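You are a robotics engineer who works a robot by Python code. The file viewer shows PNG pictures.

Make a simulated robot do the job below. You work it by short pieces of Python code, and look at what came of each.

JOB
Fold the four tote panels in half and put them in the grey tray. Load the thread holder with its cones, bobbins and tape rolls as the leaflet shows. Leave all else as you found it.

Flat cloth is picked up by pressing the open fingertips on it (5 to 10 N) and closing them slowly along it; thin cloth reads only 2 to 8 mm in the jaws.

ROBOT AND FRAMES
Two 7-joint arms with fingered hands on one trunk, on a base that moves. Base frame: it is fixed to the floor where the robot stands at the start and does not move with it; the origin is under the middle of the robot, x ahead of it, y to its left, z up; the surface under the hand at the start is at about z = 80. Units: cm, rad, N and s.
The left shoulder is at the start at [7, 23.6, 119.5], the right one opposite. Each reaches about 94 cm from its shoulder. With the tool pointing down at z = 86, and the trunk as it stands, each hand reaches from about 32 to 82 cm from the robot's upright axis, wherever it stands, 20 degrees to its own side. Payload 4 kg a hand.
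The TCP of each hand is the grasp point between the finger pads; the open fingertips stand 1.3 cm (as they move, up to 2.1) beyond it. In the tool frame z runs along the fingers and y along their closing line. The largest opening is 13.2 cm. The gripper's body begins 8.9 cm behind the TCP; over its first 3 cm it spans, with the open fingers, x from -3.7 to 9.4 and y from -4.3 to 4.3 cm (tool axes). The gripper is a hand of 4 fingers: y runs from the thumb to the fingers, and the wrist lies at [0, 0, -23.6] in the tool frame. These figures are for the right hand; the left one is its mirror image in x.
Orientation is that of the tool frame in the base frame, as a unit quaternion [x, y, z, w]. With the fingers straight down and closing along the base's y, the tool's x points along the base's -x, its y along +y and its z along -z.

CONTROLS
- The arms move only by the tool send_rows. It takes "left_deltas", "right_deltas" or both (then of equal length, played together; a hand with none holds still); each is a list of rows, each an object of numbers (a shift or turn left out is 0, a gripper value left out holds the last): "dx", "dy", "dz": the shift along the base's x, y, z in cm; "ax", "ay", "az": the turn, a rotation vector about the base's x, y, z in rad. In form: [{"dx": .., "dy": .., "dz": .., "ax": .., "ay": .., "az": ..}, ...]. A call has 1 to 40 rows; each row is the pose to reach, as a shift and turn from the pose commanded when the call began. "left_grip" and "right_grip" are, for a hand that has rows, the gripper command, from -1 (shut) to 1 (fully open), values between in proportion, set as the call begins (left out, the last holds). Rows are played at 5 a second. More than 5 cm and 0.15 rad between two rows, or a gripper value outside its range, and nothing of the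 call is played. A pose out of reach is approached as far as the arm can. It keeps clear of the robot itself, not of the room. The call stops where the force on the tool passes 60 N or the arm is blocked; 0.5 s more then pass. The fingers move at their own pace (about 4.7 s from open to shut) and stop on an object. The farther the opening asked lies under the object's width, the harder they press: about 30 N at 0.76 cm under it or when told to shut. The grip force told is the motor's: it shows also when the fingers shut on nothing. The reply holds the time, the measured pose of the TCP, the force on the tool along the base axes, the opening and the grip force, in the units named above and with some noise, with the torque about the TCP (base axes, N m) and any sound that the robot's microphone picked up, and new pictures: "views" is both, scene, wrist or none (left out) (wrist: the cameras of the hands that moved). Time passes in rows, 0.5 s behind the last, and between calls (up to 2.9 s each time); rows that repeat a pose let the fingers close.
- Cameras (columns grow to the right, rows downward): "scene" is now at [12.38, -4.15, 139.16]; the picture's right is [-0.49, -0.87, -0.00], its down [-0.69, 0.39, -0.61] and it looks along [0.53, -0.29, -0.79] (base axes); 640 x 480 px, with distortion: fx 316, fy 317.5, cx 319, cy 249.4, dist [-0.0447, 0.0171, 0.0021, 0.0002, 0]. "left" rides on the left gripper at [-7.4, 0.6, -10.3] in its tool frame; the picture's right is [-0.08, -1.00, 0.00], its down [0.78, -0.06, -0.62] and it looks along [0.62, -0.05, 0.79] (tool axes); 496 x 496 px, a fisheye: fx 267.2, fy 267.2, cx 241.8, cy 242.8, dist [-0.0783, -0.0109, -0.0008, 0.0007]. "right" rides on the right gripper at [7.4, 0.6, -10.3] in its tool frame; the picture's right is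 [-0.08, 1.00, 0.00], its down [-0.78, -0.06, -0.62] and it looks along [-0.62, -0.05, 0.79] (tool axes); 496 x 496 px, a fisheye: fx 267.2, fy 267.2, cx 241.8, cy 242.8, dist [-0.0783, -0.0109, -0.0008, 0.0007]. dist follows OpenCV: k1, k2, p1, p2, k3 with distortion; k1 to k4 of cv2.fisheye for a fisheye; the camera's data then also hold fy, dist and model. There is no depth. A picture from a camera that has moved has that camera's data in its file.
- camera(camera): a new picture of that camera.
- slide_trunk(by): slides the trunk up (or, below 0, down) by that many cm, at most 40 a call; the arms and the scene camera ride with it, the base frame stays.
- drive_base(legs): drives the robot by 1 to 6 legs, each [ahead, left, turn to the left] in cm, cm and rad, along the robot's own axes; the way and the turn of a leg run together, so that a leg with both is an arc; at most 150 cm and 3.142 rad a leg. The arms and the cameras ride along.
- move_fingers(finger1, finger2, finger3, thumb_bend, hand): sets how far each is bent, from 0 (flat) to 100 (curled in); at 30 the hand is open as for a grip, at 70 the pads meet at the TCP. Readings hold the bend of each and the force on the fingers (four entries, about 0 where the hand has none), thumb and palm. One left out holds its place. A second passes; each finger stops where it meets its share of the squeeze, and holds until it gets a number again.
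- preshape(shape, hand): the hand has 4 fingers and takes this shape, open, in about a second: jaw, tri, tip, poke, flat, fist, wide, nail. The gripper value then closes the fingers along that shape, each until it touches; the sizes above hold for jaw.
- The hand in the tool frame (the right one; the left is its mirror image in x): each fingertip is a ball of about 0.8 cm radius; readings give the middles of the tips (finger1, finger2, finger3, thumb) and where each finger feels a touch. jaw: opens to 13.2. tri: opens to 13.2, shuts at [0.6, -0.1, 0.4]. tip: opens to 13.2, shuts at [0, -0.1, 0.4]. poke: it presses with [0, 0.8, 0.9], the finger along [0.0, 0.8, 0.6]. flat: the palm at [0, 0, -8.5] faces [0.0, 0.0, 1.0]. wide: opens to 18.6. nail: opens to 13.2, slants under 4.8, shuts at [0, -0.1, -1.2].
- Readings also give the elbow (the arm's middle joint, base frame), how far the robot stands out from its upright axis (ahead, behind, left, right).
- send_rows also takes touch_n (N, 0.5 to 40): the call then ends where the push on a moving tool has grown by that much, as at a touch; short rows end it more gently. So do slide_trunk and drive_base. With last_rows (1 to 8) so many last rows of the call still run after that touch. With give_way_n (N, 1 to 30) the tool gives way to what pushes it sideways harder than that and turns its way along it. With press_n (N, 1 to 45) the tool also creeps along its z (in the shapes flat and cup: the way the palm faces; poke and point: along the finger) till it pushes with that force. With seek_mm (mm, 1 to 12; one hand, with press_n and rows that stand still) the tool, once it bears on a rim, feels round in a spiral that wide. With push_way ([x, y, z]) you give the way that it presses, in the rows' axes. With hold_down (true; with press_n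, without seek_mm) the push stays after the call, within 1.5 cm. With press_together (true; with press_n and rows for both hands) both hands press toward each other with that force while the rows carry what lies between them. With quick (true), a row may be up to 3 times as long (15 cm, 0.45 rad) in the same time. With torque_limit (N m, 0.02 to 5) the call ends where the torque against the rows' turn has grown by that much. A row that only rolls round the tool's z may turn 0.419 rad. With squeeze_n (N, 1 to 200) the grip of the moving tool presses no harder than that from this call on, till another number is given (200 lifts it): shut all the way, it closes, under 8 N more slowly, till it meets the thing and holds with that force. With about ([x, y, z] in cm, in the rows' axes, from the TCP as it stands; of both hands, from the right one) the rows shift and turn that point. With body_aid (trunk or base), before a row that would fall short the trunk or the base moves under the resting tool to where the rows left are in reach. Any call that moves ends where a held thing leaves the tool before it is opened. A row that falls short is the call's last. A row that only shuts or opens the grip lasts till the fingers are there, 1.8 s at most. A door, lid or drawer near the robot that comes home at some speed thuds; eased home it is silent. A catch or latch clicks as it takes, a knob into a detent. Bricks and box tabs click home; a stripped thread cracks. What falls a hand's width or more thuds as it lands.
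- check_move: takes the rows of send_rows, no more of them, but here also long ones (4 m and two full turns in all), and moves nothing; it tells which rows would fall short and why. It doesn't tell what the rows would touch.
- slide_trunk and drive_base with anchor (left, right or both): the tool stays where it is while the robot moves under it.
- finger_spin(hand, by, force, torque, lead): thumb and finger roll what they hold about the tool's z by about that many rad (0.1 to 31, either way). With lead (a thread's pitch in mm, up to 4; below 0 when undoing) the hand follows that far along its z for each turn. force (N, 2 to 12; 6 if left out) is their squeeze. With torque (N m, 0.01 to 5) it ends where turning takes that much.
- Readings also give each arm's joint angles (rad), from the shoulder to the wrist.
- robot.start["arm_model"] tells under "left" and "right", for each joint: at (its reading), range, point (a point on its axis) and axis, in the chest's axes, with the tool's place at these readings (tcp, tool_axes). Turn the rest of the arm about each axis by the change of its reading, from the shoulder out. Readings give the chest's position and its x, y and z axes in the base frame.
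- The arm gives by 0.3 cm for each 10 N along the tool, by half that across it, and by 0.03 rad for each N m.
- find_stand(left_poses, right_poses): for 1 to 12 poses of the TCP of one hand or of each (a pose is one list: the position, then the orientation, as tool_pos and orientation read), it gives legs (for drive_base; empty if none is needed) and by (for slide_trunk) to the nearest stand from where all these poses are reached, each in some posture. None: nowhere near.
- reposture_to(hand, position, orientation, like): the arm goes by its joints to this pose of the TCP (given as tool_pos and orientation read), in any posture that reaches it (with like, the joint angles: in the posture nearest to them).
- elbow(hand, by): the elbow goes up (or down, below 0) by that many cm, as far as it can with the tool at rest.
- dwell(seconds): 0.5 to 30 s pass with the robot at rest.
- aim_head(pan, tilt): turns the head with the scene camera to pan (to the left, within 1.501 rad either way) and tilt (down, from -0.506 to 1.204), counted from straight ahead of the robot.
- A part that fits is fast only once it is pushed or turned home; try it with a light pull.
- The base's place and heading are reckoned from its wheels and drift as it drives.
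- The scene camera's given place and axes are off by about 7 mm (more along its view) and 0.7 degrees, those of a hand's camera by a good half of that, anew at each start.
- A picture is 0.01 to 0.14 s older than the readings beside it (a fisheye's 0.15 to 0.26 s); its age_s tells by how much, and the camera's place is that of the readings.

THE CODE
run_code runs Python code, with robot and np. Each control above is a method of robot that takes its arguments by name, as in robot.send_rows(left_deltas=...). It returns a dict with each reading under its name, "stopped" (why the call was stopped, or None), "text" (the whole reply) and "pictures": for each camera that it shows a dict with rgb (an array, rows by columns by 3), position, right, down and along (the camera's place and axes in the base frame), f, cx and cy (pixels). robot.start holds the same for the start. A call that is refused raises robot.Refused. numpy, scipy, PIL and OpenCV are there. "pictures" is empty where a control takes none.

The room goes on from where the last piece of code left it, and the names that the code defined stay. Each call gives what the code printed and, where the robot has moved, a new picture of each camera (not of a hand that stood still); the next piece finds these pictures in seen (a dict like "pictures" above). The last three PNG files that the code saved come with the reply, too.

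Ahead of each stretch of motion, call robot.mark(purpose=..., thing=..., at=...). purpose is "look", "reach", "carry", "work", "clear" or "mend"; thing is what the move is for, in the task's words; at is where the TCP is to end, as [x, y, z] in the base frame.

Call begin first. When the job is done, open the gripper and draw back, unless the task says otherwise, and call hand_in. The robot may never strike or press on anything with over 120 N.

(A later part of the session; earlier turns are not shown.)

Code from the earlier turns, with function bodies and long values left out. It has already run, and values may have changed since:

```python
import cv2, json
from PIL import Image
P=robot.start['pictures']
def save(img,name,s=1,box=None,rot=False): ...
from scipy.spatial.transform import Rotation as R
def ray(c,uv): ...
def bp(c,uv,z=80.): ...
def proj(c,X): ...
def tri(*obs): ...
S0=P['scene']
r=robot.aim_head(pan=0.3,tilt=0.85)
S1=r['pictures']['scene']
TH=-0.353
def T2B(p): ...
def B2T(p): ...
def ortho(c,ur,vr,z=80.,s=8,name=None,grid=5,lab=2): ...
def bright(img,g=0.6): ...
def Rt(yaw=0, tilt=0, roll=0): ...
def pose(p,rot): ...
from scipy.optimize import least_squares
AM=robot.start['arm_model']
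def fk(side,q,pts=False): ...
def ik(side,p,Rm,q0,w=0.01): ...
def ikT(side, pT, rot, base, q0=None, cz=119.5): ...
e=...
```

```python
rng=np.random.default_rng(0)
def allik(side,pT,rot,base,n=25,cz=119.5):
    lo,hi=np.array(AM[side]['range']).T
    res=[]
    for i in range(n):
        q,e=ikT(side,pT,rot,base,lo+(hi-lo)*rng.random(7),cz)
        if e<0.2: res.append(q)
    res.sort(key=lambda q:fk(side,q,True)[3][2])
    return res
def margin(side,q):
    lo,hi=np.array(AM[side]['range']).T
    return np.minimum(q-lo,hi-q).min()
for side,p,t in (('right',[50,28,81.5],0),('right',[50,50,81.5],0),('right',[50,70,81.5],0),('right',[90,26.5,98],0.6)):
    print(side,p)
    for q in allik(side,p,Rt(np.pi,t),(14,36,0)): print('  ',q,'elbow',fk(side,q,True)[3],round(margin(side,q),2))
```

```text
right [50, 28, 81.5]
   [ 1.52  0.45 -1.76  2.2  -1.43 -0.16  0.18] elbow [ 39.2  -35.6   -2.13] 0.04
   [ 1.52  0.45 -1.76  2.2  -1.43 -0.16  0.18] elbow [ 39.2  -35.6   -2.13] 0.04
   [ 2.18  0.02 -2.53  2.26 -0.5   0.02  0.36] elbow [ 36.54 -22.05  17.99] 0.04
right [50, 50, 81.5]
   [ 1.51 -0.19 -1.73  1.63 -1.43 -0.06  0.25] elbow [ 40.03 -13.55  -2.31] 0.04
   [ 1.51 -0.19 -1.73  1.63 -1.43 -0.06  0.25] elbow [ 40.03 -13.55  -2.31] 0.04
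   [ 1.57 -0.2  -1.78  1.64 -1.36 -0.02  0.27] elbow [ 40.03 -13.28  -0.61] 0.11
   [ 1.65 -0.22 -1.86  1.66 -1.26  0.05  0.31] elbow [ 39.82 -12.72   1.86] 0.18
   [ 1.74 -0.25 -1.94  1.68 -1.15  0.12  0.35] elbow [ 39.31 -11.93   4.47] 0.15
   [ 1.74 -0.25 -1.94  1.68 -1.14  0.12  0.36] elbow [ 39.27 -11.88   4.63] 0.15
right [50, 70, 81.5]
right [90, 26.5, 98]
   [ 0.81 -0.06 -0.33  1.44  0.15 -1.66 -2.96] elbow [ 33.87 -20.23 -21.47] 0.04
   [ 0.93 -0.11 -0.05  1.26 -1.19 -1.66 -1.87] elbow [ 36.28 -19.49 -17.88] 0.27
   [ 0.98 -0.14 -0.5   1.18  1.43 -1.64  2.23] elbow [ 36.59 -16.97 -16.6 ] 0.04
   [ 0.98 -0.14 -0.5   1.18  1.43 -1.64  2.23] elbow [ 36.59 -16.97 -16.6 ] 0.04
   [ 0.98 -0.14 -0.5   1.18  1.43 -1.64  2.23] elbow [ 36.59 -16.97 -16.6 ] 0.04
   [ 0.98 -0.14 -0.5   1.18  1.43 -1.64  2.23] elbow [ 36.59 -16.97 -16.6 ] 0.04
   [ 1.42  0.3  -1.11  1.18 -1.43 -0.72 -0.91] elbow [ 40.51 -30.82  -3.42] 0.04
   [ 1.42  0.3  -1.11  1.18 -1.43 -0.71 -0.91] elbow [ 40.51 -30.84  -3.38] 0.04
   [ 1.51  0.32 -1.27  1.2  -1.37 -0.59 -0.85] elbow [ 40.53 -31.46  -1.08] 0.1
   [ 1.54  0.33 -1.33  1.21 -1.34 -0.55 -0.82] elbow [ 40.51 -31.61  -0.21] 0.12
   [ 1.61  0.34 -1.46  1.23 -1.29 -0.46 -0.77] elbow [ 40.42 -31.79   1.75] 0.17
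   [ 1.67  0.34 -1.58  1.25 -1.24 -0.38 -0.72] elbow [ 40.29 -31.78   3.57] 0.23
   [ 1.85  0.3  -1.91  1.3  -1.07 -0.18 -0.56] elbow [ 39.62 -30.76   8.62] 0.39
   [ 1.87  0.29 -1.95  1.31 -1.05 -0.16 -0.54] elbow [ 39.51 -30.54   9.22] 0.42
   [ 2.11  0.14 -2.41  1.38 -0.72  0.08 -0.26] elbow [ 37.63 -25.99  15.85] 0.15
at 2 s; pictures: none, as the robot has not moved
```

```python
QN=np.array([1.4,0.3,-1.5,1.7,-1.2,-0.3,0.0])
print('left axes sign check');
def mir(q): return q
for q in allik('left',[50,44,81.5],Rt(np.pi),(10,36,0),10): print(q,fk('left',q,True)[3])
def bestik(side,pT,rot,base,cz=119.5,q0=None):
    Rb=R.from_rotvec([0,0,TH+base[2]]).as_matrix()
    c=T2B([base[0],base[1],cz])+Rb@np.array([0.53,0.1,0])
    p=Rb.T@(T2B(pT)-c);Rm=Rb.T@rot.as_matrix()
    lo,hi=np.array(AM[side]['range']).T
    def f(q):
        a,b=fk(side,q)
        return np.r_[a-p,30*R.from_matrix(b@Rm.T).as_rotvec(),0.3*np.exp(-(q-lo)/0.2),0.3*np.exp(-(hi-q)/0.2)]
    s=least_squares(f,QN if q0 is None else q0,max_nfev=40)
    return s.x,np.linalg.norm(s.fun[:6]),margin(side,s.x)
for cz in (119.5,130,140):
  for u0 in (6,14):
    print('cz',cz,'u0',u0)
    for nm,u,z,t in (('pick',50,81.5,0),('lift',50,102,0.3),('far',93,99,0.6),('near',76,84,0.8)):
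        o=[]
        for off in (-30,-20,-10,0,10,20,30):
            q,e,m=bestik('right',[u,off-8,z],Rt(np.pi,t),(u0,0,0),cz)
            o.append(m if e<0.3 else -9)
        print('  ',nm,np.array(o))
```

```text
left axes sign check
cz 119.5 u0 6
   pick [ 0.26  0.32  0.38  0.43  0.45  0.22 -0.07]
   lift [ 0.01  0.11  0.11  0.22  0.41  0.24 -0.02]
   far [ 0.38  0.54  0.52  0.2  -9.   -9.   -9.  ]
   near [0.86 0.79 0.73 0.59 0.47 0.36 0.05]
cz 119.5 u0 14
   pick [ 0.19  0.18  0.18  0.28  0.43  0.2  -0.04]
   lift [-0.23 -0.16 -0.15 -0.01  0.21  0.22 -0.04]
   far [ 0.53  0.51  0.49  0.47  0.31 -0.12 -9.  ]
   near [0.59 0.51 0.52 0.46 0.37 0.24 0.16]
cz 130 u0 6
   pick [ 0.42  0.42  0.42  0.43  0.42  0.2  -0.1 ]
   lift [ 0.15  0.11  0.11  0.22  0.42  0.2  -0.05]
   far [ 0.35  0.51  0.48  0.11 -9.   -9.   -9.  ]
   near [ 1.05  0.97  0.98  0.86  0.61  0.3  -0.12]
cz 130 u0 14
   pick [ 0.42  0.38  0.39  0.41  0.41  0.2  -0.05]
   lift [-0.02 -0.15 -0.14 -0.01  0.22  0.13 -0.09]
   far [ 0.65  0.62  0.58  0.53  0.37 -9.   -9.  ]
   near [0.78 0.7  0.7  0.79 0.64 0.32 0.11]
cz 140 u0 6
   pick [ 0.58  0.54  0.5   0.48  0.43  0.19 -9.  ]
   lift [ 0.32  0.22  0.23  0.33  0.39  0.17 -0.05]
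   far [-9.    0.2   0.09 -9.   -9.   -9.   -9.  ]
   near [ 1.13  1.1   0.95  0.74  0.47  0.12 -9.  ]
cz 140 u0 14
   pick [ 0.6   0.55  0.49  0.46  0.42  0.22 -0.01]
   lift [ 0.1  -0.01 -0.01  0.11  0.28  0.09 -0.11]
   far [ 0.78  0.74  0.69  0.61  0.32 -9.   -9.  ]
   near [ 1.05  0.97  0.63  0.86  0.6   0.33 -9.  ]
at 2 s; pictures: none, as the robot has not moved
```

```python
print(bestik('left',[50,7,81.5],Rt(np.pi),(9,6,0),131.5))
print(bestik('right',[50,-9,81.5],Rt(np.pi),(9,6,0),131.5))
print('legs',B2T(bp(S1,[(209,332),(192,320)],0)), 'base?',bp(S1,[(310,465)],20))
ST={}
def upd(r):
    for k,v in r.items():
        if k not in('pictures','text'): ST[k]=v
    return r
upd(robot.start);upd(r)
def baseT():
    x,y,h=ST['robot x, y, heading'];p=B2T([x,y,0]);return np.array([p[0],p[1],h-TH])
def leg_to(u,v,h=0):
    b=baseT();d=np.array([u-b[0],v-b[1]]);dh=h-b[2]
    a=-(b[2]+dh/2);c,s=np.cos(a),np.sin(a)
    k=1 if abs(dh)<1e-4 else (dh/2)/np.sin(dh/2)
    return [float(k*(c*d[0]-s*d[1])),float(k*(s*d[0]+c*d[1])),float(dh)]
robot.mark(purpose='reach',thing='white tote panel',at=list(T2B([50,-1,100])))
r=upd(robot.slide_trunk(by=12));print(r['stopped'])
r=upd(robot.drive_base(legs=[leg_to(9,6)]));print(r['text']);print(baseT())
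```

```text
(array([ 1.5 ,  0.11, -2.11,  1.73, -1.04, -0.15,  0.02]), np.float64(0.00029463904184146624), np.float64(0.4276798532882875))
(array([ 1.48,  0.55, -2.11,  1.93, -1.04, -0.27, -0.24]), np.float64(0.00023805077302252732), np.float64(0.4273902156305258))
legs [[ 34.95  91.55   0.  ]
 [ 33.97 103.35   0.  ]] base? [[25.86  9.38 20.  ]]
None
time_s: 5.2
left_tool_pos: [54.56, -18.4, 113.21]
left_orientation: [0.175, 0.985, 0.003, 0.0]
left_force: [0.4, 0.0, 0.2]
left_torque: [0.0, 0.07, 0.0]
left_width: 13.19
left_grasp_force: 0.0
left_shape: jaw
left_bend: [30.0, 30.0, 30.0, 30.0]
left_finger forces: [0.0, 0.1, 0.0, 0.0, 0.0, 0.1]
left_fingertips: [[-2.31, 7.38, 0.47], [-0.11, 7.37, 0.54], [2.32, 7.44, 0.46], [-0.03, -7.58, 0.41]]
left_joint angles: [2.149, 0.049, -1.897, 1.63, -1.244, 0.557, -1.559]
left_elbow: [53.0, 10.68, 149.69]
right_tool_pos: [30.96, -62.47, 113.49]
right_orientation: [0.18, 0.984, -0.003, 0.003]
right_force: [0.0, -0.3, -0.1]
right_torque: [0.06, 0.01, 0.0]
right_width: 13.19
right_grasp_force: 0.0
right_shape: jaw
right_bend: [30.0, 30.0, 30.0, 30.0]
right_finger forces: [0.0, 0.0, 0.0, 0.2, 0.0, 0.1]
right_fingertips: [[2.37, 7.47, 0.42], [0.05, 7.44, 0.54], [-2.27, 7.36, 0.45], [-0.02, -7.51, 0.41]]
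right_joint angles: [-0.127, 2.176, -0.04, 1.812, -1.222, 0.525, 0.368]
right_elbow: [4.23, -50.5, 150.59]
trunk travel left (down, up): [-79.4, 14.6]
robot x, y, heading: [10.98, 2.99, -0.359]
stands out: [58.0, 29.0, 30.0, 62.0]
chest position: [10.96, 2.43, 131.45]
chest axes: [[0.9361, -0.3517, -0.002], [0.3517, 0.9361, 0.0018], [0.0012, -0.0024, 1.0]]
head pan, tilt: [0.3, 0.85]
[ 9.27  6.6  -0.01]
at 5 s; pictures: scene, right, left
```

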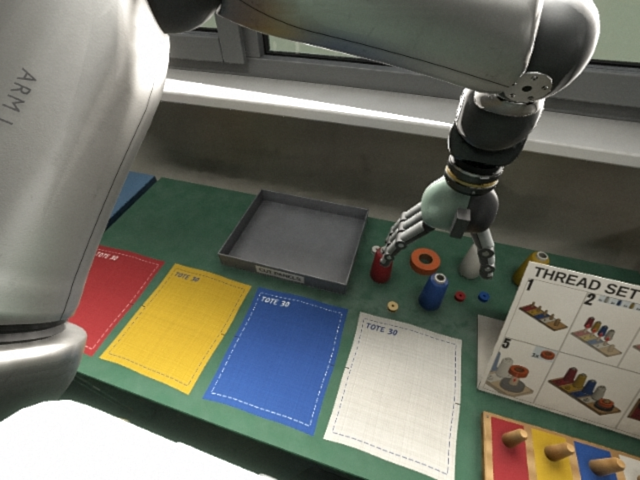

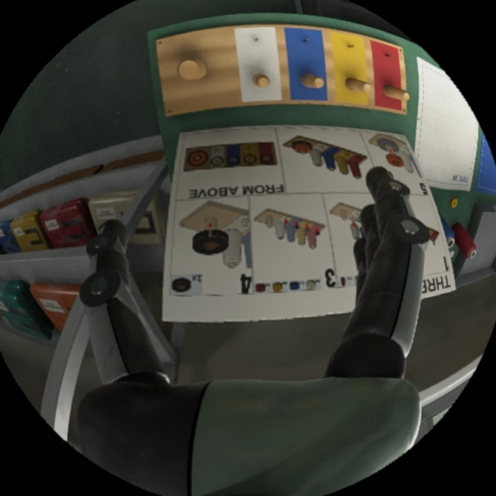

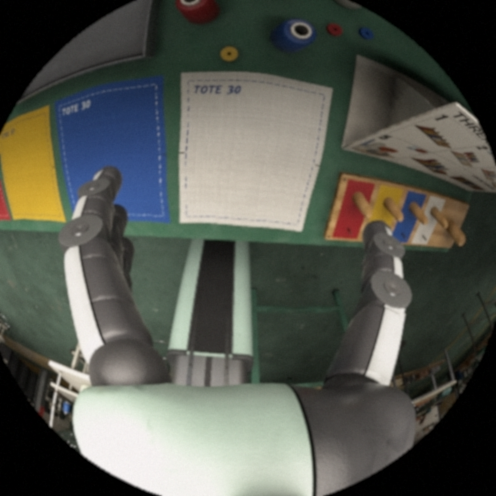

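```python
S2=seen['scene'];L2=seen['left'];R2=seen['right']
LOG={'S0':S0,'S1':S1,'S2':S2,'L2':L2,'R2':R2,'L0':P['left'],'R0':P['right']}
a=ortho(S2,(28,72),(-22,20),s=14);b=ortho(L2,(28,72),(-22,20),s=14)
Image.fromarray(np.hstack([a,b])).save('a.png')
save(bright(S2),'b.png',2)
def c2T(p):
    A=np.array(ST['chest axes']);return B2T(np.array(ST['chest position'])+np.array(p)@A)
q0=np.array(ST['right_joint angles'])
print(c2T(fk('right',q0)[0]),B2T(ST['right_tool_pos']))
q1,e,m=bestik('right',[49,-10,104],Rt(np.pi),baseT(),131.45);print(q1,e,m)
for t in np.linspace(0,1,11):
    pts=fk('right',q0+(q1-q0)*t,True);print(c2T(pts[-1]),c2T(pts[5]),c2T(pts[3]))
```

```text
[ 50.35 -47.69 113.75] [ 50.65 -47.91 113.49]
[ 2.17  0.63 -2.16  2.3  -1.1   0.22  0.01] 0.0024425532156092432 0.21056535513735808
[ 50.35 -47.69 113.75] [ 50.13 -47.5  137.39] [ 21.33 -45.95 150.61]
[ 47.66 -47.31 109.94] [ 46.34 -50.26 133.35] [ 17.25 -48.9  146.15]
[ 47.01 -43.55 105.7 ] [ 44.88 -49.94 128.35] [ 15.49 -50.92 140.7 ]
[ 47.98 -37.17 102.41] [ 45.64 -46.81 123.86] [ 16.22 -51.95 135.27]
[ 49.55 -29.26 100.82] [ 47.81 -41.47 120.98] [ 19.2  -52.   130.84]
[ 50.65 -21.05 100.83] [ 50.24 -34.73 120.1 ] [ 23.82 -51.1  128.23]
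[ 50.65 -13.8  101.72] [ 51.91 -27.56 120.9 ] [ 29.24 -49.32 127.91]
[ 49.67  -8.59 102.62] [ 52.3  -20.88 122.63] [ 34.49 -46.77 130.01]
[ 48.43  -6.16 103.03] [ 51.5  -15.51 124.52] [ 38.69 -43.56 134.27]
[ 47.88  -6.87 103.15] [ 50.07 -12.01 126.11] [ 41.09 -39.83 140.15]
[ 48.59 -10.59 103.89] [ 48.63 -10.64 127.52] [ 41.24 -35.69 146.88]
at 5 s; pictures: a.png, b.png
```

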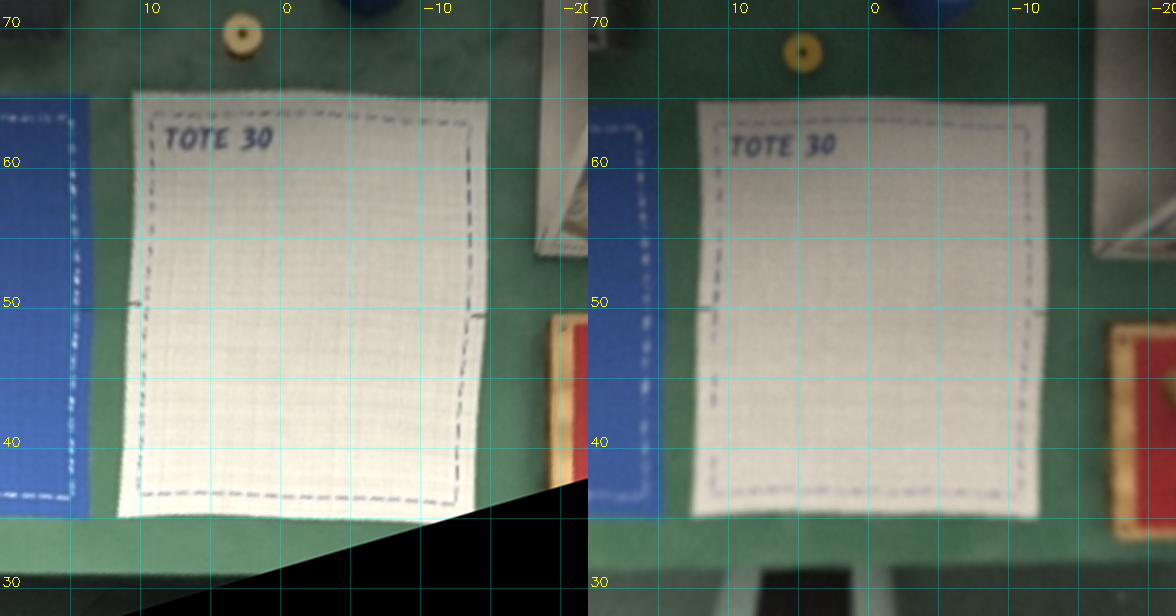

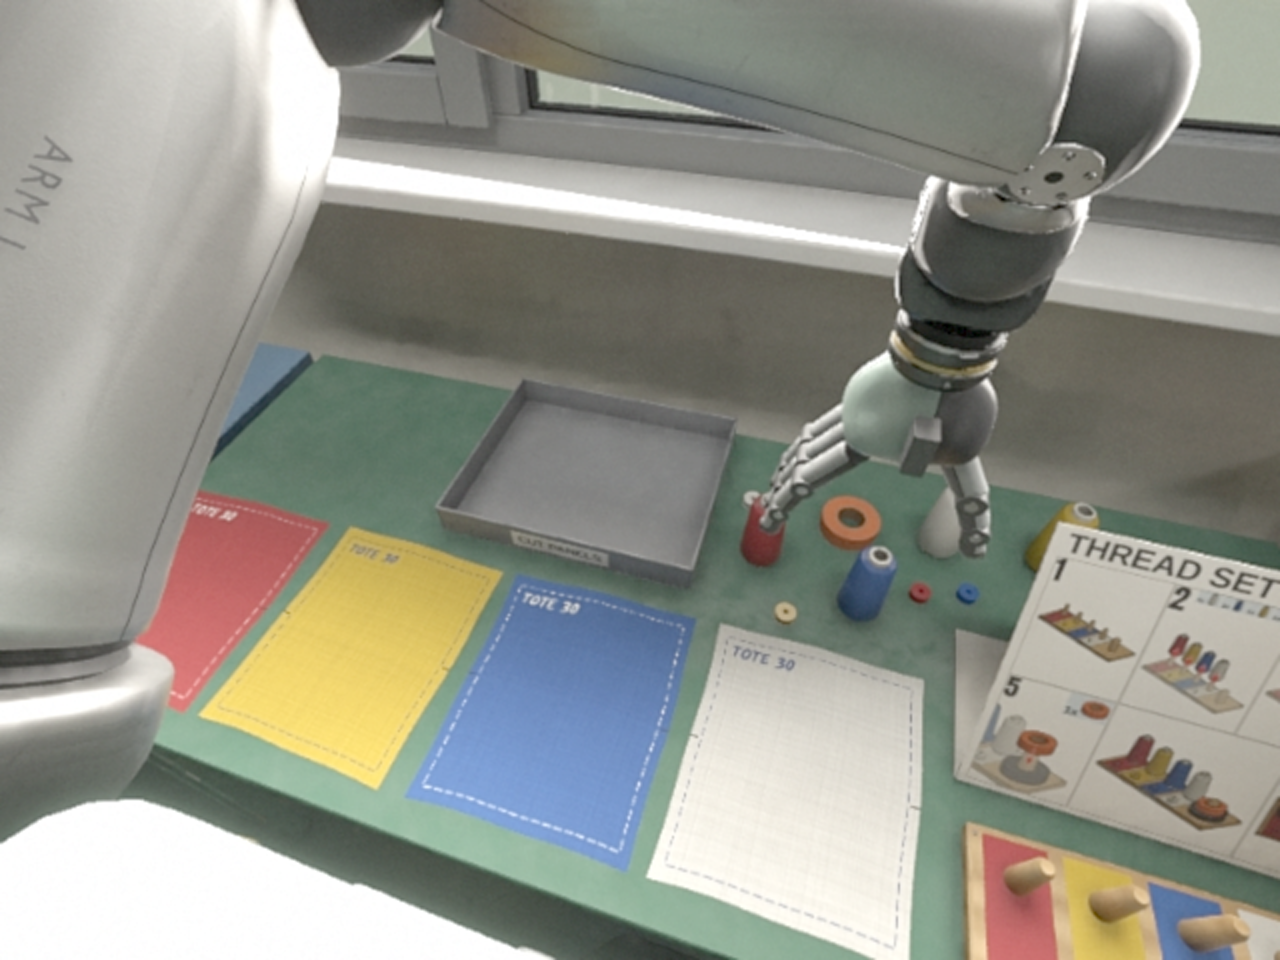

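```python
# sill front edge from two views
def planeuz(c,uv):
    d=B2T(ray(c,uv));p=B2T(c['position']);return p[[0,2]],d[[0,2]]
(p1,d1),(p2,d2)=planeuz(S0,(300,22)),planeuz(S2,(300,118))
t=np.linalg.solve(np.c_[d1,-d2],p2-p1);print('sill u,z',p1+t[0]*d1)
from scipy.spatial.transform import Slerp
from scipy.interpolate import PchipInterpolator
def cur(side): return B2T(ST[side+'_tool_pos']),R.from_quat(ST[side+'_orientation'])
def grip_of(w): return float(np.clip(w/13.2*2-1,-1,1))
def plan(ways,step=3.5,rstep=0.11,n=None,ease=True,start=None):
    """ways: {side:[(posT,rot),...]} same number of waypoints; returns rows"""
    K=len(next(iter(ways.values())));seg=np.zeros(K);D={}
    for s,w in ways.items():
        p0,r0=cur(s) if not(start and s in start) else start[s]
        ps=np.array([p0]+[np.array(a[0],float) for a in w]);rs=[r0]
        for a in w: rs.append(a[1] if a[1] is not None else rs[-1])
        D[s]=(ps,rs)
        for i in range(K):
            seg[i]=max(seg[i],np.linalg.norm(ps[i+1]-ps[i])/step,(rs[i+1]*rs[i].inv()).magnitude()/rstep,1e-3)
    T=np.r_[0,np.cumsum(seg)]
    N=n or int(np.ceil(T[-1]*(1.2 if ease else 1)))
    while True:
        x=np.arange(1,N+1)/N
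        if ease and N>2: x=0.6*x+0.4*(x*x*(3-2*x))
        ts=np.clip(x*T[-1],0,T[-1]);out={};ok=True
        for s,(ps,rs) in D.items():
            pp=PchipInterpolator(T,ps)(ts) if K>1 else ps[0]+np.outer(ts/T[-1],ps[1]-ps[0])
            rr=Slerp(T,R.concatenate(rs))(ts)
            d=T2B(pp-ps[0]);a=(rr*rs[0].inv()).as_rotvec()
            dd=np.linalg.norm(np.diff(np.vstack([[0,0,0],d]),axis=0),axis=1).max()
            ra=R.from_rotvec(np.vstack([[0,0,0],a]));da=(ra[1:]*ra[:-1].inv()).magnitude().max()
            if dd>4.9 or da>0.147: ok=False
            out[s+'_deltas']=[dict(dx=float(i[0]),dy=float(i[1]),dz=float(i[2]),ax=float(j[0]),ay=float(j[1]),az=float(j[2])) for i,j in zip(d,a)]
        if ok: return out
        N+=1
def rep(r=None,sides=('left','right')):
    if r is not None and r.get('stopped'): print('STOPPED:',r['stopped'])
    if r is not None:
        for ln in r['text'].split('\n'):
            if not any(ln.startswith(k) for k in ('left_','right_','time_s','trunk travel','robot x','stands out','chest','head pan')): print('  >',ln)
    for s in sides:
        print(s,'T',cur(s)[0],'F',B2T(ST[s+'_force']),'w',ST[s+'_width'],'gf',ST[s+'_grasp_force'],'ff',ST[s+'_finger forces'],'q',np.array(ST[s+'_joint angles']))
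def go(ways,step=3.5,rstep=0.11,n=None,ease=True,hold=0,check=True,quiet=False,start=None,**kw):
    rows=plan(ways,step,rstep,n,ease,start)
    for k in rows: rows[k]+= [rows[k][-1]]*hold
    if check:
        c=robot.check_move(**rows)
        global CK;CK=c
        if 'short' in c['text'] and 'no row' not in c['text'].lower() and 'none' not in c['text'].lower():
            print('CHECK:',c['text']);raise RuntimeError('would fall short')
    r=upd(robot.send_rows(**rows,**kw))
    if not quiet: rep(r,list(ways))
    return r
rows=plan({'left':[([50,8,100],Rt(np.pi))]})
c=robot.check_move(**rows);print(c)
```

```text
sill u,z [ 90.52 116.3 ]
{'stopped': None, 'text': 'every row is in reach\nleft fingertips at the last pose, as now bent (base frame): [[43.6, -5.0, 99.5], [42.8, -7.1, 99.5], [42.0, -9.3, 99.5], [56.9, -12.3, 99.6]]', 'every row is in reach': '', 'left fingertips at the last pose, as now bent (base frame)': [[43.6, -5.0, 99.5], [42.8, -7.1, 99.5], [42.0, -9.3, 99.5], [56.9, -12.3, 99.6]], 'pictures': {}}
at 5 s; pictures: scene
```

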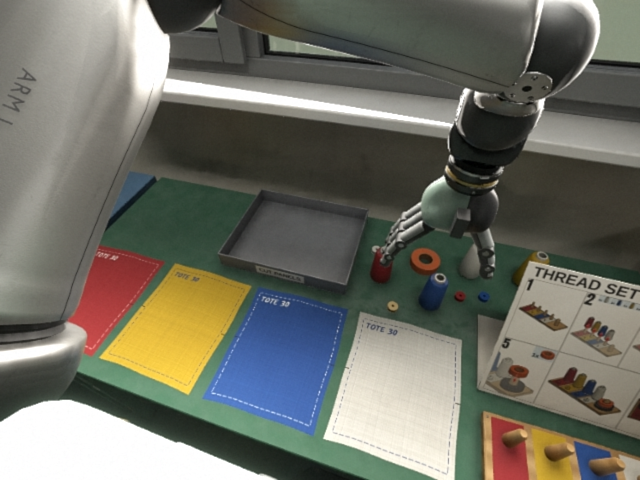

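```python
def go(ways,step=3.5,rstep=0.11,n=None,ease=True,hold=0,check=True,quiet=False,start=None,**kw):
    rows=plan(ways,step,rstep,n,ease,start)
    for k in rows: rows[k]+= [rows[k][-1]]*hold
    if check:
        c=robot.check_move(**rows)
        if 'every row is in reach' not in c['text']:
            print('CHECK:',c['text']);raise RuntimeError('would fall short')
    r=upd(robot.send_rows(**rows,**kw))
    if not quiet: rep(r,list(ways))
    return r
def mark(p,thing,at): robot.mark(purpose=p,thing=thing,at=[float(x) for x in T2B(at)])
mark('reach','white tote panel',[50,8,81.5])
r=go({'left':[([50,9,101],Rt(np.pi))]},left_grip=grip_of(5))
print(ST['left_fingertips'])
mark('reach','white tote panel',[50,-8,81.5])
q1,e,m=bestik('right',[50,-11,102],Rt(np.pi),baseT(),131.45)
pz=pose([50,-11,102],Rt(np.pi))
r=upd(robot.reposture_to(hand='right',position=pz[:3],orientation=pz[3:],like=[float(x) for x in q1]));rep(r)
```

```text
> left joints allow a turn about the tool's z of: [3.316, -2.793]
left T [ 50.09   9.08 101.02] F [0.32 0.01 0.3 ] w 5.02 gf 0.1 ff [0.0, 0.1, 0.0, 0.0, 0.0, 0.0] q [ 1.92  0.27 -1.92  2.07 -1.2   0.17  0.21]
[[-2.32, 3.2, 0.47], [-0.06, 3.32, 0.53], [2.28, 3.26, 0.48], [-0.08, -3.55, 0.35]]
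left T [ 50.1    9.12 101.03] F [-0.12 -0.26  0.2 ] w 5.02 gf 0.0 ff [0.1, 0.1, 0.1, 0.1, 0.1, 0.0] q [ 1.92  0.27 -1.92  2.07 -1.19  0.17  0.21]
right T [ 50.   -10.97 101.99] F [0.32 0.01 0.2 ] w 13.19 gf 0.1 ff [0.0, 0.0, 0.0, 0.0, 0.0, 0.0] q [ 2.07  0.65 -2.11  2.26 -1.15  0.16 -0.04]
at 16 s; pictures: scene, right, left
```

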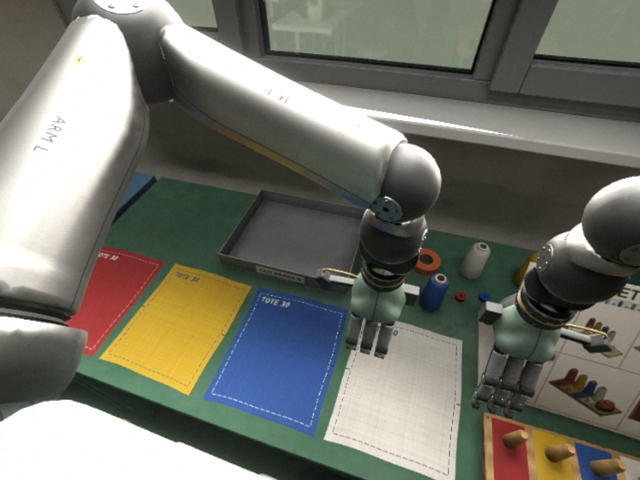

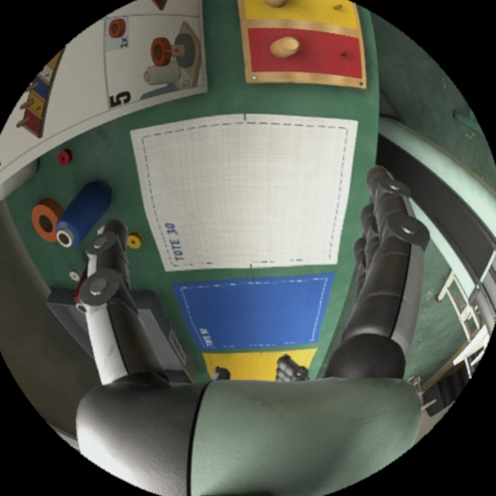

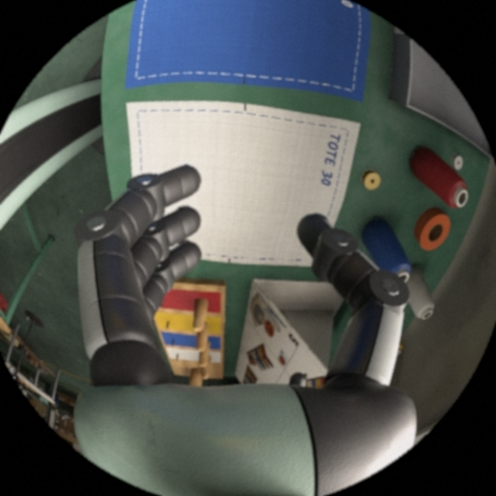

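```python
LOG.update(S3=seen['scene'],L3=seen['left'],R3=seen['right'])
a=ortho(seen['left'],(28,72),(-26,20),s=14);b=ortho(seen['right'],(28,72),(-26,20),s=14)
Image.fromarray(np.hstack([a,b])).save('a.png')
save(bright(seen['left']),'b.png',2.4)
```

```text
at 16 s; pictures: a.png, b.png
```

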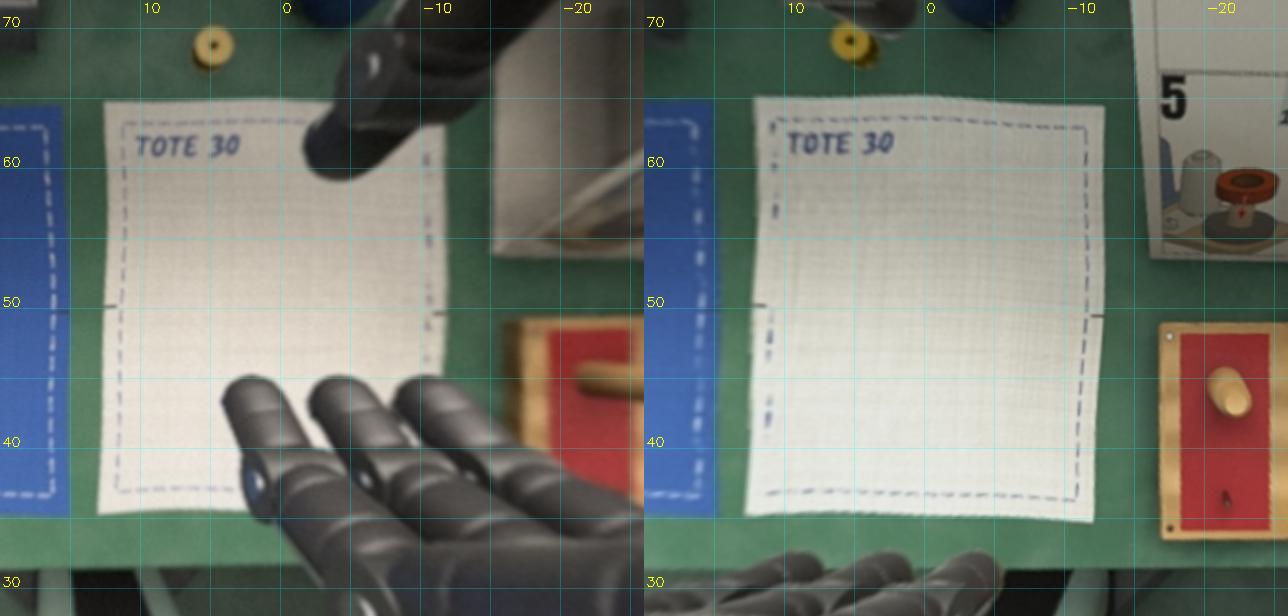

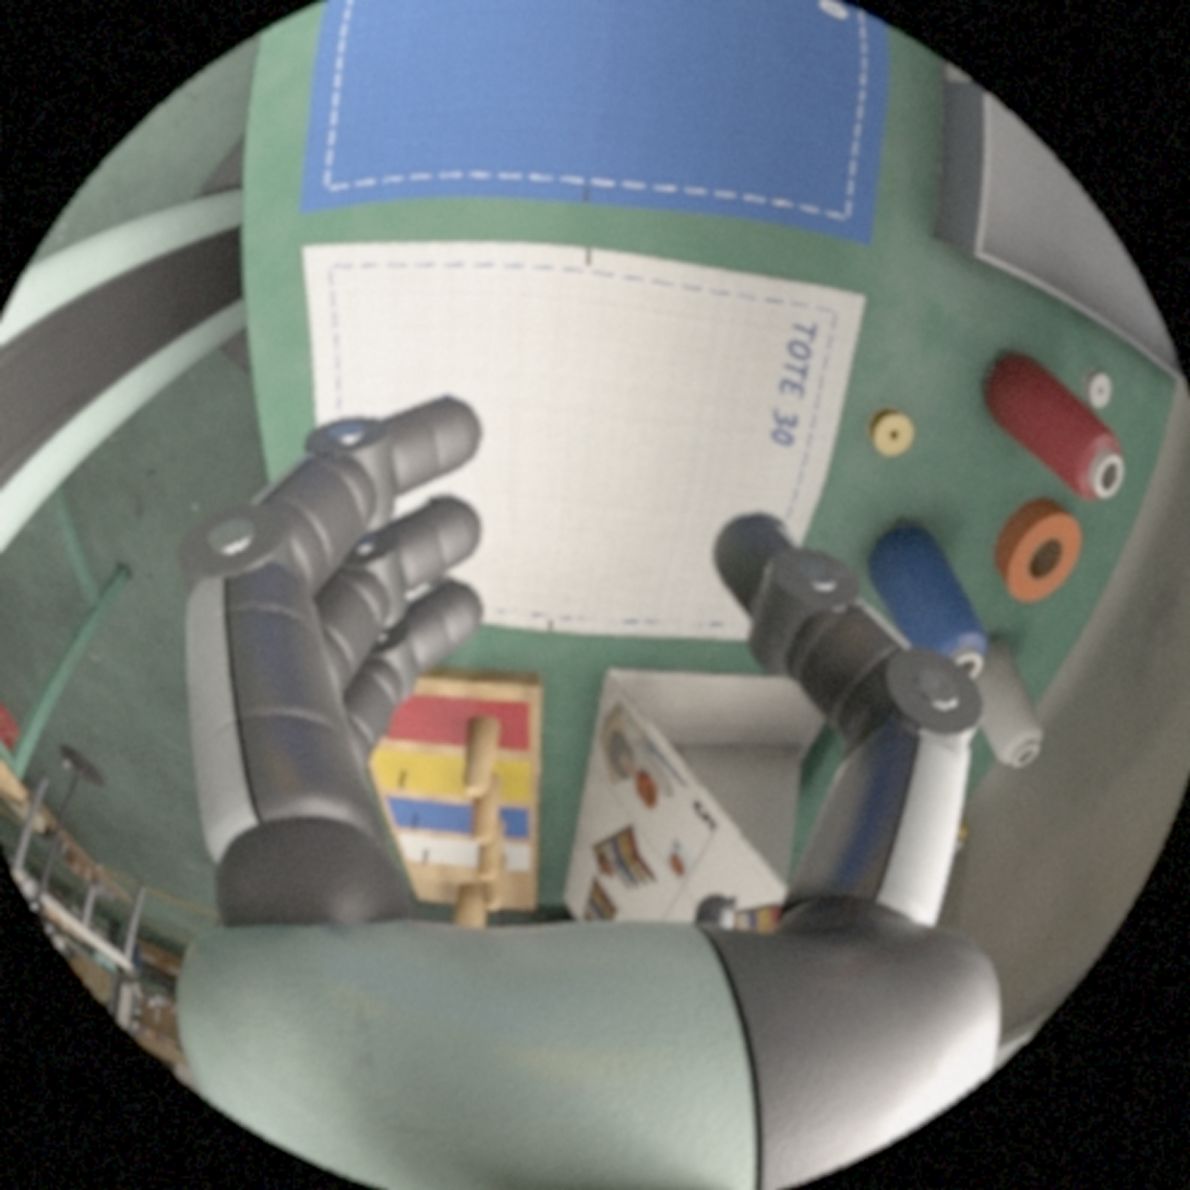

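```python
mark('reach','white tote panel',[50,0,81.4])
r=go({'left':[([50.0,7.9,82.4],Rt(np.pi))],'right':[([49.6,-7.8,82.4],Rt(np.pi))]},n=13,right_grip=grip_of(5))
r=upd(robot.send_rows(left_deltas=[{}]*5,right_deltas=[{}]*5,press_n=7));rep(r)
print(ST['left_fingertips'],ST['right_fingertips'])
```

```text
> left joints allow a turn about the tool's z of: [3.316, -3.142]
  > right joints allow a turn about the tool's z of: [3.316, -2.967]
left T [49.99  7.94 82.34] F [-0.38 -0.14  0.2 ] w 5.02 gf 0.2 ff [0.1, 0.1, 0.0, 0.0, 0.0, 0.0] q [ 1.56  0.12 -2.15  1.79 -1.   -0.14  0.07]
right T [49.63 -7.78 82.37] F [-0.32 -0.01 -0.3 ] w 4.93 gf 0.0 ff [0.0, 0.1, 0.1, 0.0, 0.0, 0.0] q [ 1.58  0.47 -2.21  1.97 -0.97 -0.23 -0.15]
  > left joints allow a turn about the tool's z of: [3.142, -3.142]
  > right joints allow a turn about the tool's z of: [3.316, -2.967]
left T [49.91  7.95 81.27] F [-0.06 -0.13  0.3 ] w 5.02 gf 0.1 ff [0.0, 0.0, 0.0, 0.0, 0.1, 0.0] q [ 1.54  0.12 -2.17  1.77 -0.99 -0.15  0.05]
right T [49.56 -7.81 81.63] F [-0.44 -1.98  7.5 ] w 4.99 gf 0.0 ff [0.0, 0.1, 0.1, 0.0, 0.0, 0.1] q [ 1.56  0.47 -2.21  1.96 -0.96 -0.24 -0.16]
[[-2.32, 3.2, 0.47], [-0.06, 3.32, 0.53], [2.28, 3.26, 0.48], [-0.08, -3.55, 0.35]] [[2.33, 3.34, 0.57], [0.0, 3.32, 0.52], [-2.28, 3.36, 0.48], [0.02, -3.37, 0.24]]
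at 20 s; pictures: scene, right, left
```

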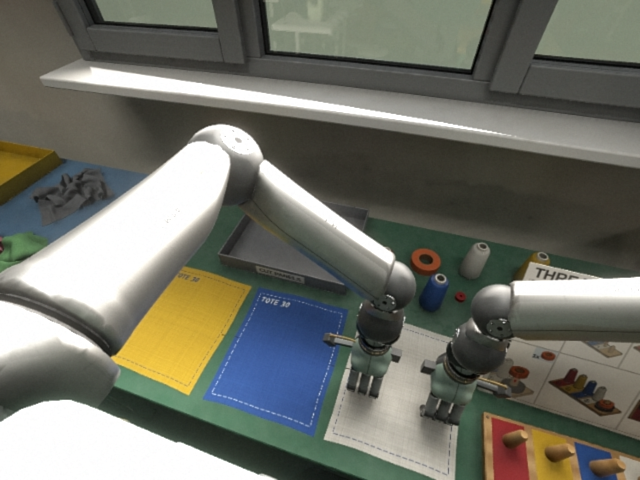

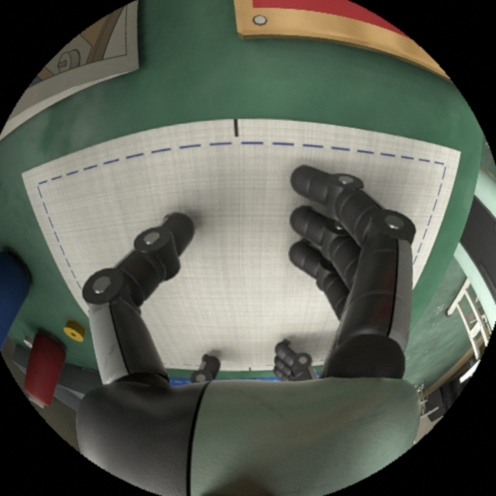

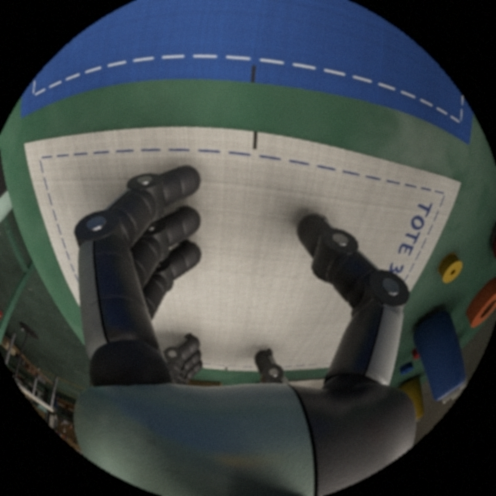

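```python
print(r['text'])
print(B2T(ST['right_torque']),B2T(ST['left_torque']))
for s in('left','right'): print((cur(s)[1]*Rt(np.pi).inv()).as_rotvec())
```

```text
time_s: 20.2
left_tool_pos: [49.58, -9.79, 81.27]
left_orientation: [-0.571, 0.821, 0.001, 0.003]
left_force: [-0.1, -0.1, 0.3]
left_mean force: [0.08, -0.22, 0.12]
left_torque: [0.02, -0.02, 0.0]
left_width: 5.02
left_grasp_force: 0.1
left_shape: jaw
left_bend: [55.0, 55.0, 55.0, 55.0]
left_finger forces: [0.0, 0.0, 0.0, 0.0, 0.1, 0.0]
left_fingertips: [[-2.32, 3.2, 0.47], [-0.06, 3.32, 0.53], [2.28, 3.26, 0.48], [-0.08, -3.55, 0.35]]
left_joint angles: [1.536, 0.119, -2.168, 1.77, -0.99, -0.15, 0.052]
left_elbow: [58.68, 11.6, 128.61]
right_tool_pos: [43.81, -24.46, 81.63]
right_orientation: [-0.571, 0.821, -0.002, 0.001]
right_force: [-1.1, -1.7, 7.5]
right_mean force: [-0.46, -0.69, 2.54]
right_torque: [0.0, -0.14, -0.03]
right_width: 4.99
right_grasp_force: 0.0
right_shape: jaw
right_bend: [55.0, 55.0, 55.0, 55.0]
right_finger forces: [0.0, 0.1, 0.1, 0.0, 0.0, 0.1]
right_fingertips: [[2.33, 3.34, 0.57], [0.0, 3.32, 0.52], [-2.28, 3.36, 0.48], [0.02, -3.37, 0.24]]
right_joint angles: [1.56, 0.466, -2.215, 1.957, -0.962, -0.244, -0.157]
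right_elbow: [34.4, -45.62, 129.4]
left joints allow a turn about the tool's z of: [3.142, -3.142]
right joints allow a turn about the tool's z of: [3.316, -2.967]
trunk travel left (down, up): [-79.4, 14.6]
robot x, y, heading: [10.99, 2.99, -0.359]
stands out: [48.0, 29.0, 32.0, 45.0]
chest position: [11.14, 2.53, 131.57]
chest axes: [[0.9362, -0.3515, -0.0031], [0.3515, 0.9362, 0.0006], [0.0027, -0.0017, 1.0]]
head pan, tilt: [0.298, 0.85]
[ 0.05 -0.13 -0.03] [ 0.03 -0.01  0.  ]
[ 0.01 -0.   -0.  ]
[-0. -0. -0.]
at 20 s; pictures: none, as the robot has not moved
```

```python
r=upd(robot.send_rows(left_deltas=[{}]*4,right_deltas=[{}]*4,press_n=7));rep(r)
print(B2T(ST['right_torque']),B2T(ST['left_torque']))
if ST['left_force'][2]>4 and ST['right_force'][2]>4:
    mark('work','fold white tote panel',[50,0,81.4])
    r=upd(robot.send_rows(left_deltas=[{}]*11,right_deltas=[{}]*11,press_n=7,left_grip=-1,right_grip=-1));rep(r)
    print(ST['left_fingertips'],ST['right_fingertips'])
```

```text
> left joints allow a turn about the tool's z of: [3.142, -3.142]
  > right joints allow a turn about the tool's z of: [3.316, -2.967]
left T [49.94  7.96 81.22] F [0.67 0.78 8.4 ] w 4.99 gf 0.0 ff [0.0, 0.0, 0.1, 0.0, 0.1, 0.0] q [ 1.53  0.12 -2.17  1.76 -0.98 -0.14  0.04]
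right T [49.58 -7.81 81.67] F [ 0.22 -2.05  8.5 ] w 4.87 gf 0.0 ff [0.1, 0.1, 0.0, 0.0, 0.0, 0.1] q [ 1.56  0.47 -2.21  1.95 -0.96 -0.24 -0.16]
[ 0.02  0.02 -0.02] [ 0.07  0.23 -0.03]
  > left joints allow a turn about the tool's z of: [3.142, -3.142]
  > right joints allow a turn about the tool's z of: [3.316, -2.967]
left T [49.99  7.88 81.08] F [ 0.63 -0.83  6.9 ] w 0.41 gf 30.0 ff [0.0, 0.0, 0.1, 0.1, 0.1, 0.1] q [ 1.53  0.12 -2.17  1.76 -0.98 -0.15  0.04]
right T [49.67 -7.68 81.53] F [1.55 1.   7.2 ] w 0.58 gf 29.7 ff [0.0, 0.1, 0.1, 0.0, 0.1, 0.1] q [ 1.56  0.46 -2.21  1.95 -0.96 -0.24 -0.16]
[[-2.32, 0.31, 0.01], [0.02, 1.87, 0.38], [2.28, 1.19, 0.31], [0.07, 0.16, -0.02]] [[2.29, 0.24, 0.14], [-0.04, 2.16, 0.42], [-2.28, 1.12, 0.3], [0.01, 0.58, -0.34]]
at 26 s; pictures: scene, right, left
```

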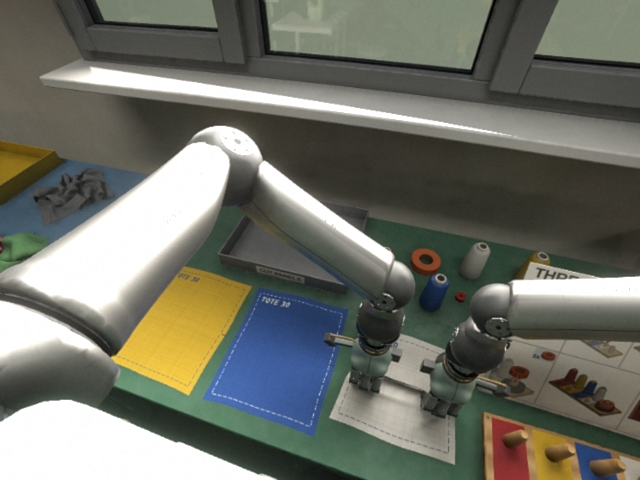

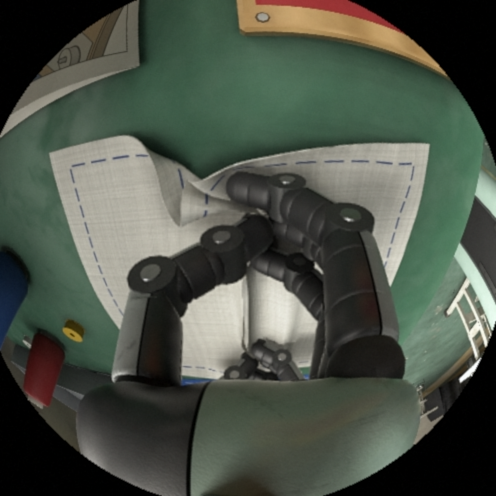

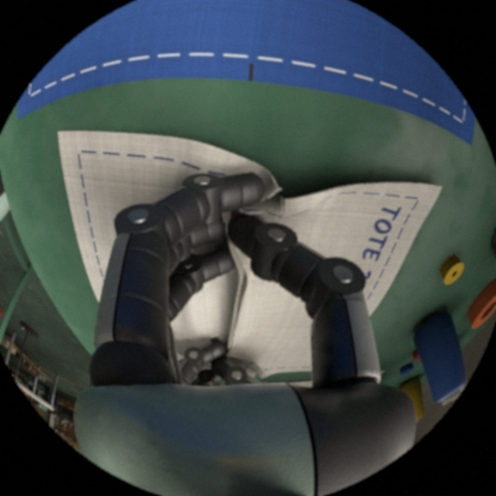

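```python
mark('work','fold white tote panel',[50,0,101])
pl,pr=cur('left')[0],cur('right')[0]
r=go({'left':[([pl[0]+1,pl[1],101.0],Rt(np.pi,0.15))],'right':[([pr[0]+1,pr[1],101.4],Rt(np.pi,0.15))]},step=2.0)
```

```text
STOPPED: stopped in row 4 (right hand): the held thing left the tool; the commanded pose is now the measured one
  > left joints allow a turn about the tool's z of: [3.316, -2.967]
  > right joints allow a turn about the tool's z of: [3.142, -2.967]
  > stopped in row 4 (right hand): the held thing left the tool; the commanded pose is now the measured one
left T [50.16  7.95 85.22] F [ 0.04 -0.41  0.3 ] w 0.06 gf 29.4 ff [0.0, 0.0, 0.0, 0.1, 0.0, 0.0] q [ 1.61  0.15 -2.12  1.87 -1.04 -0.15  0.11]
right T [49.73 -7.84 85.6 ] F [ 0.16 -0.15 -0.1 ] w 0.0 gf 0.0 ff [0.0, 0.0, 0.1, 0.0, 0.0, 0.1] q [ 1.64  0.5  -2.17  2.05 -1.03 -0.24 -0.1 ]
at 28 s; pictures: scene, right, left
```

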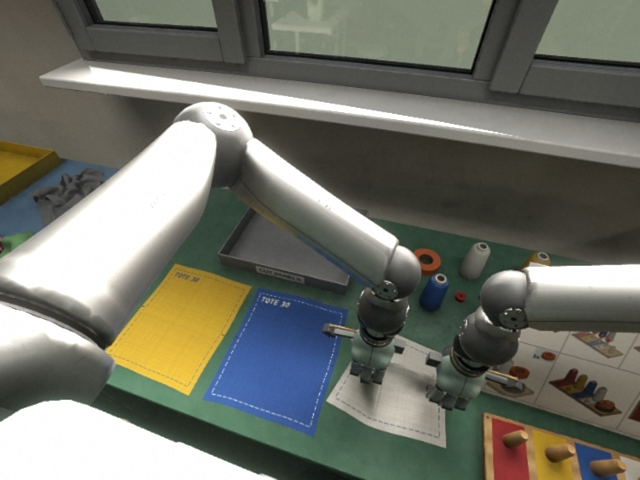

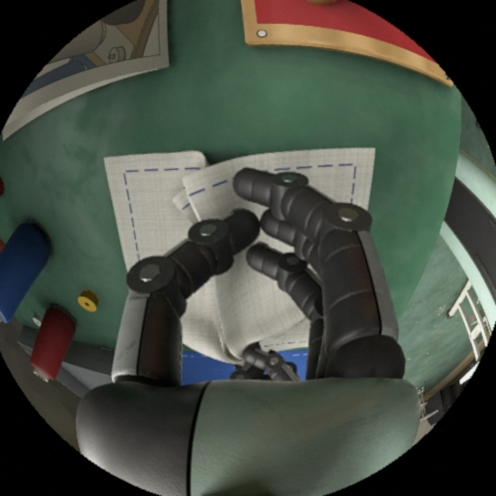

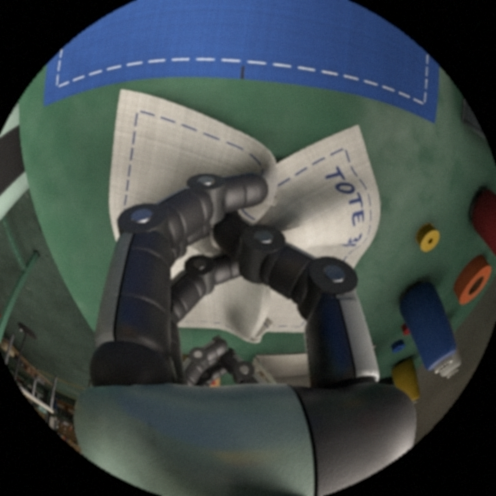

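```python
print(ST['left_fingertips'],ST['right_fingertips'],ST['left_bend'],ST['right_bend'])
save(bright(seen['right']),'a.png',3.5,(70,110,430,420))
save(bright(seen['left']),'b.png',3.5,(70,70,430,420))
save(bright(seen['scene'],0.9),'c.png',6,(300,310,500,460))
```

```text
[[-2.34, 0.1, -0.01], [0.01, 2.23, 0.51], [2.24, 0.68, 0.09], [-0.01, 0.81, -0.22]] [[2.24, 0.49, 0.42], [0.07, 1.89, 0.43], [-2.3, 0.94, 0.5], [-0.01, 0.2, 0.11]] [74.0, 61.0, 72.0, 71.0] [71.0, 64.0, 70.0, 85.0]
at 28 s; pictures: a.png, b.png, c.png
```

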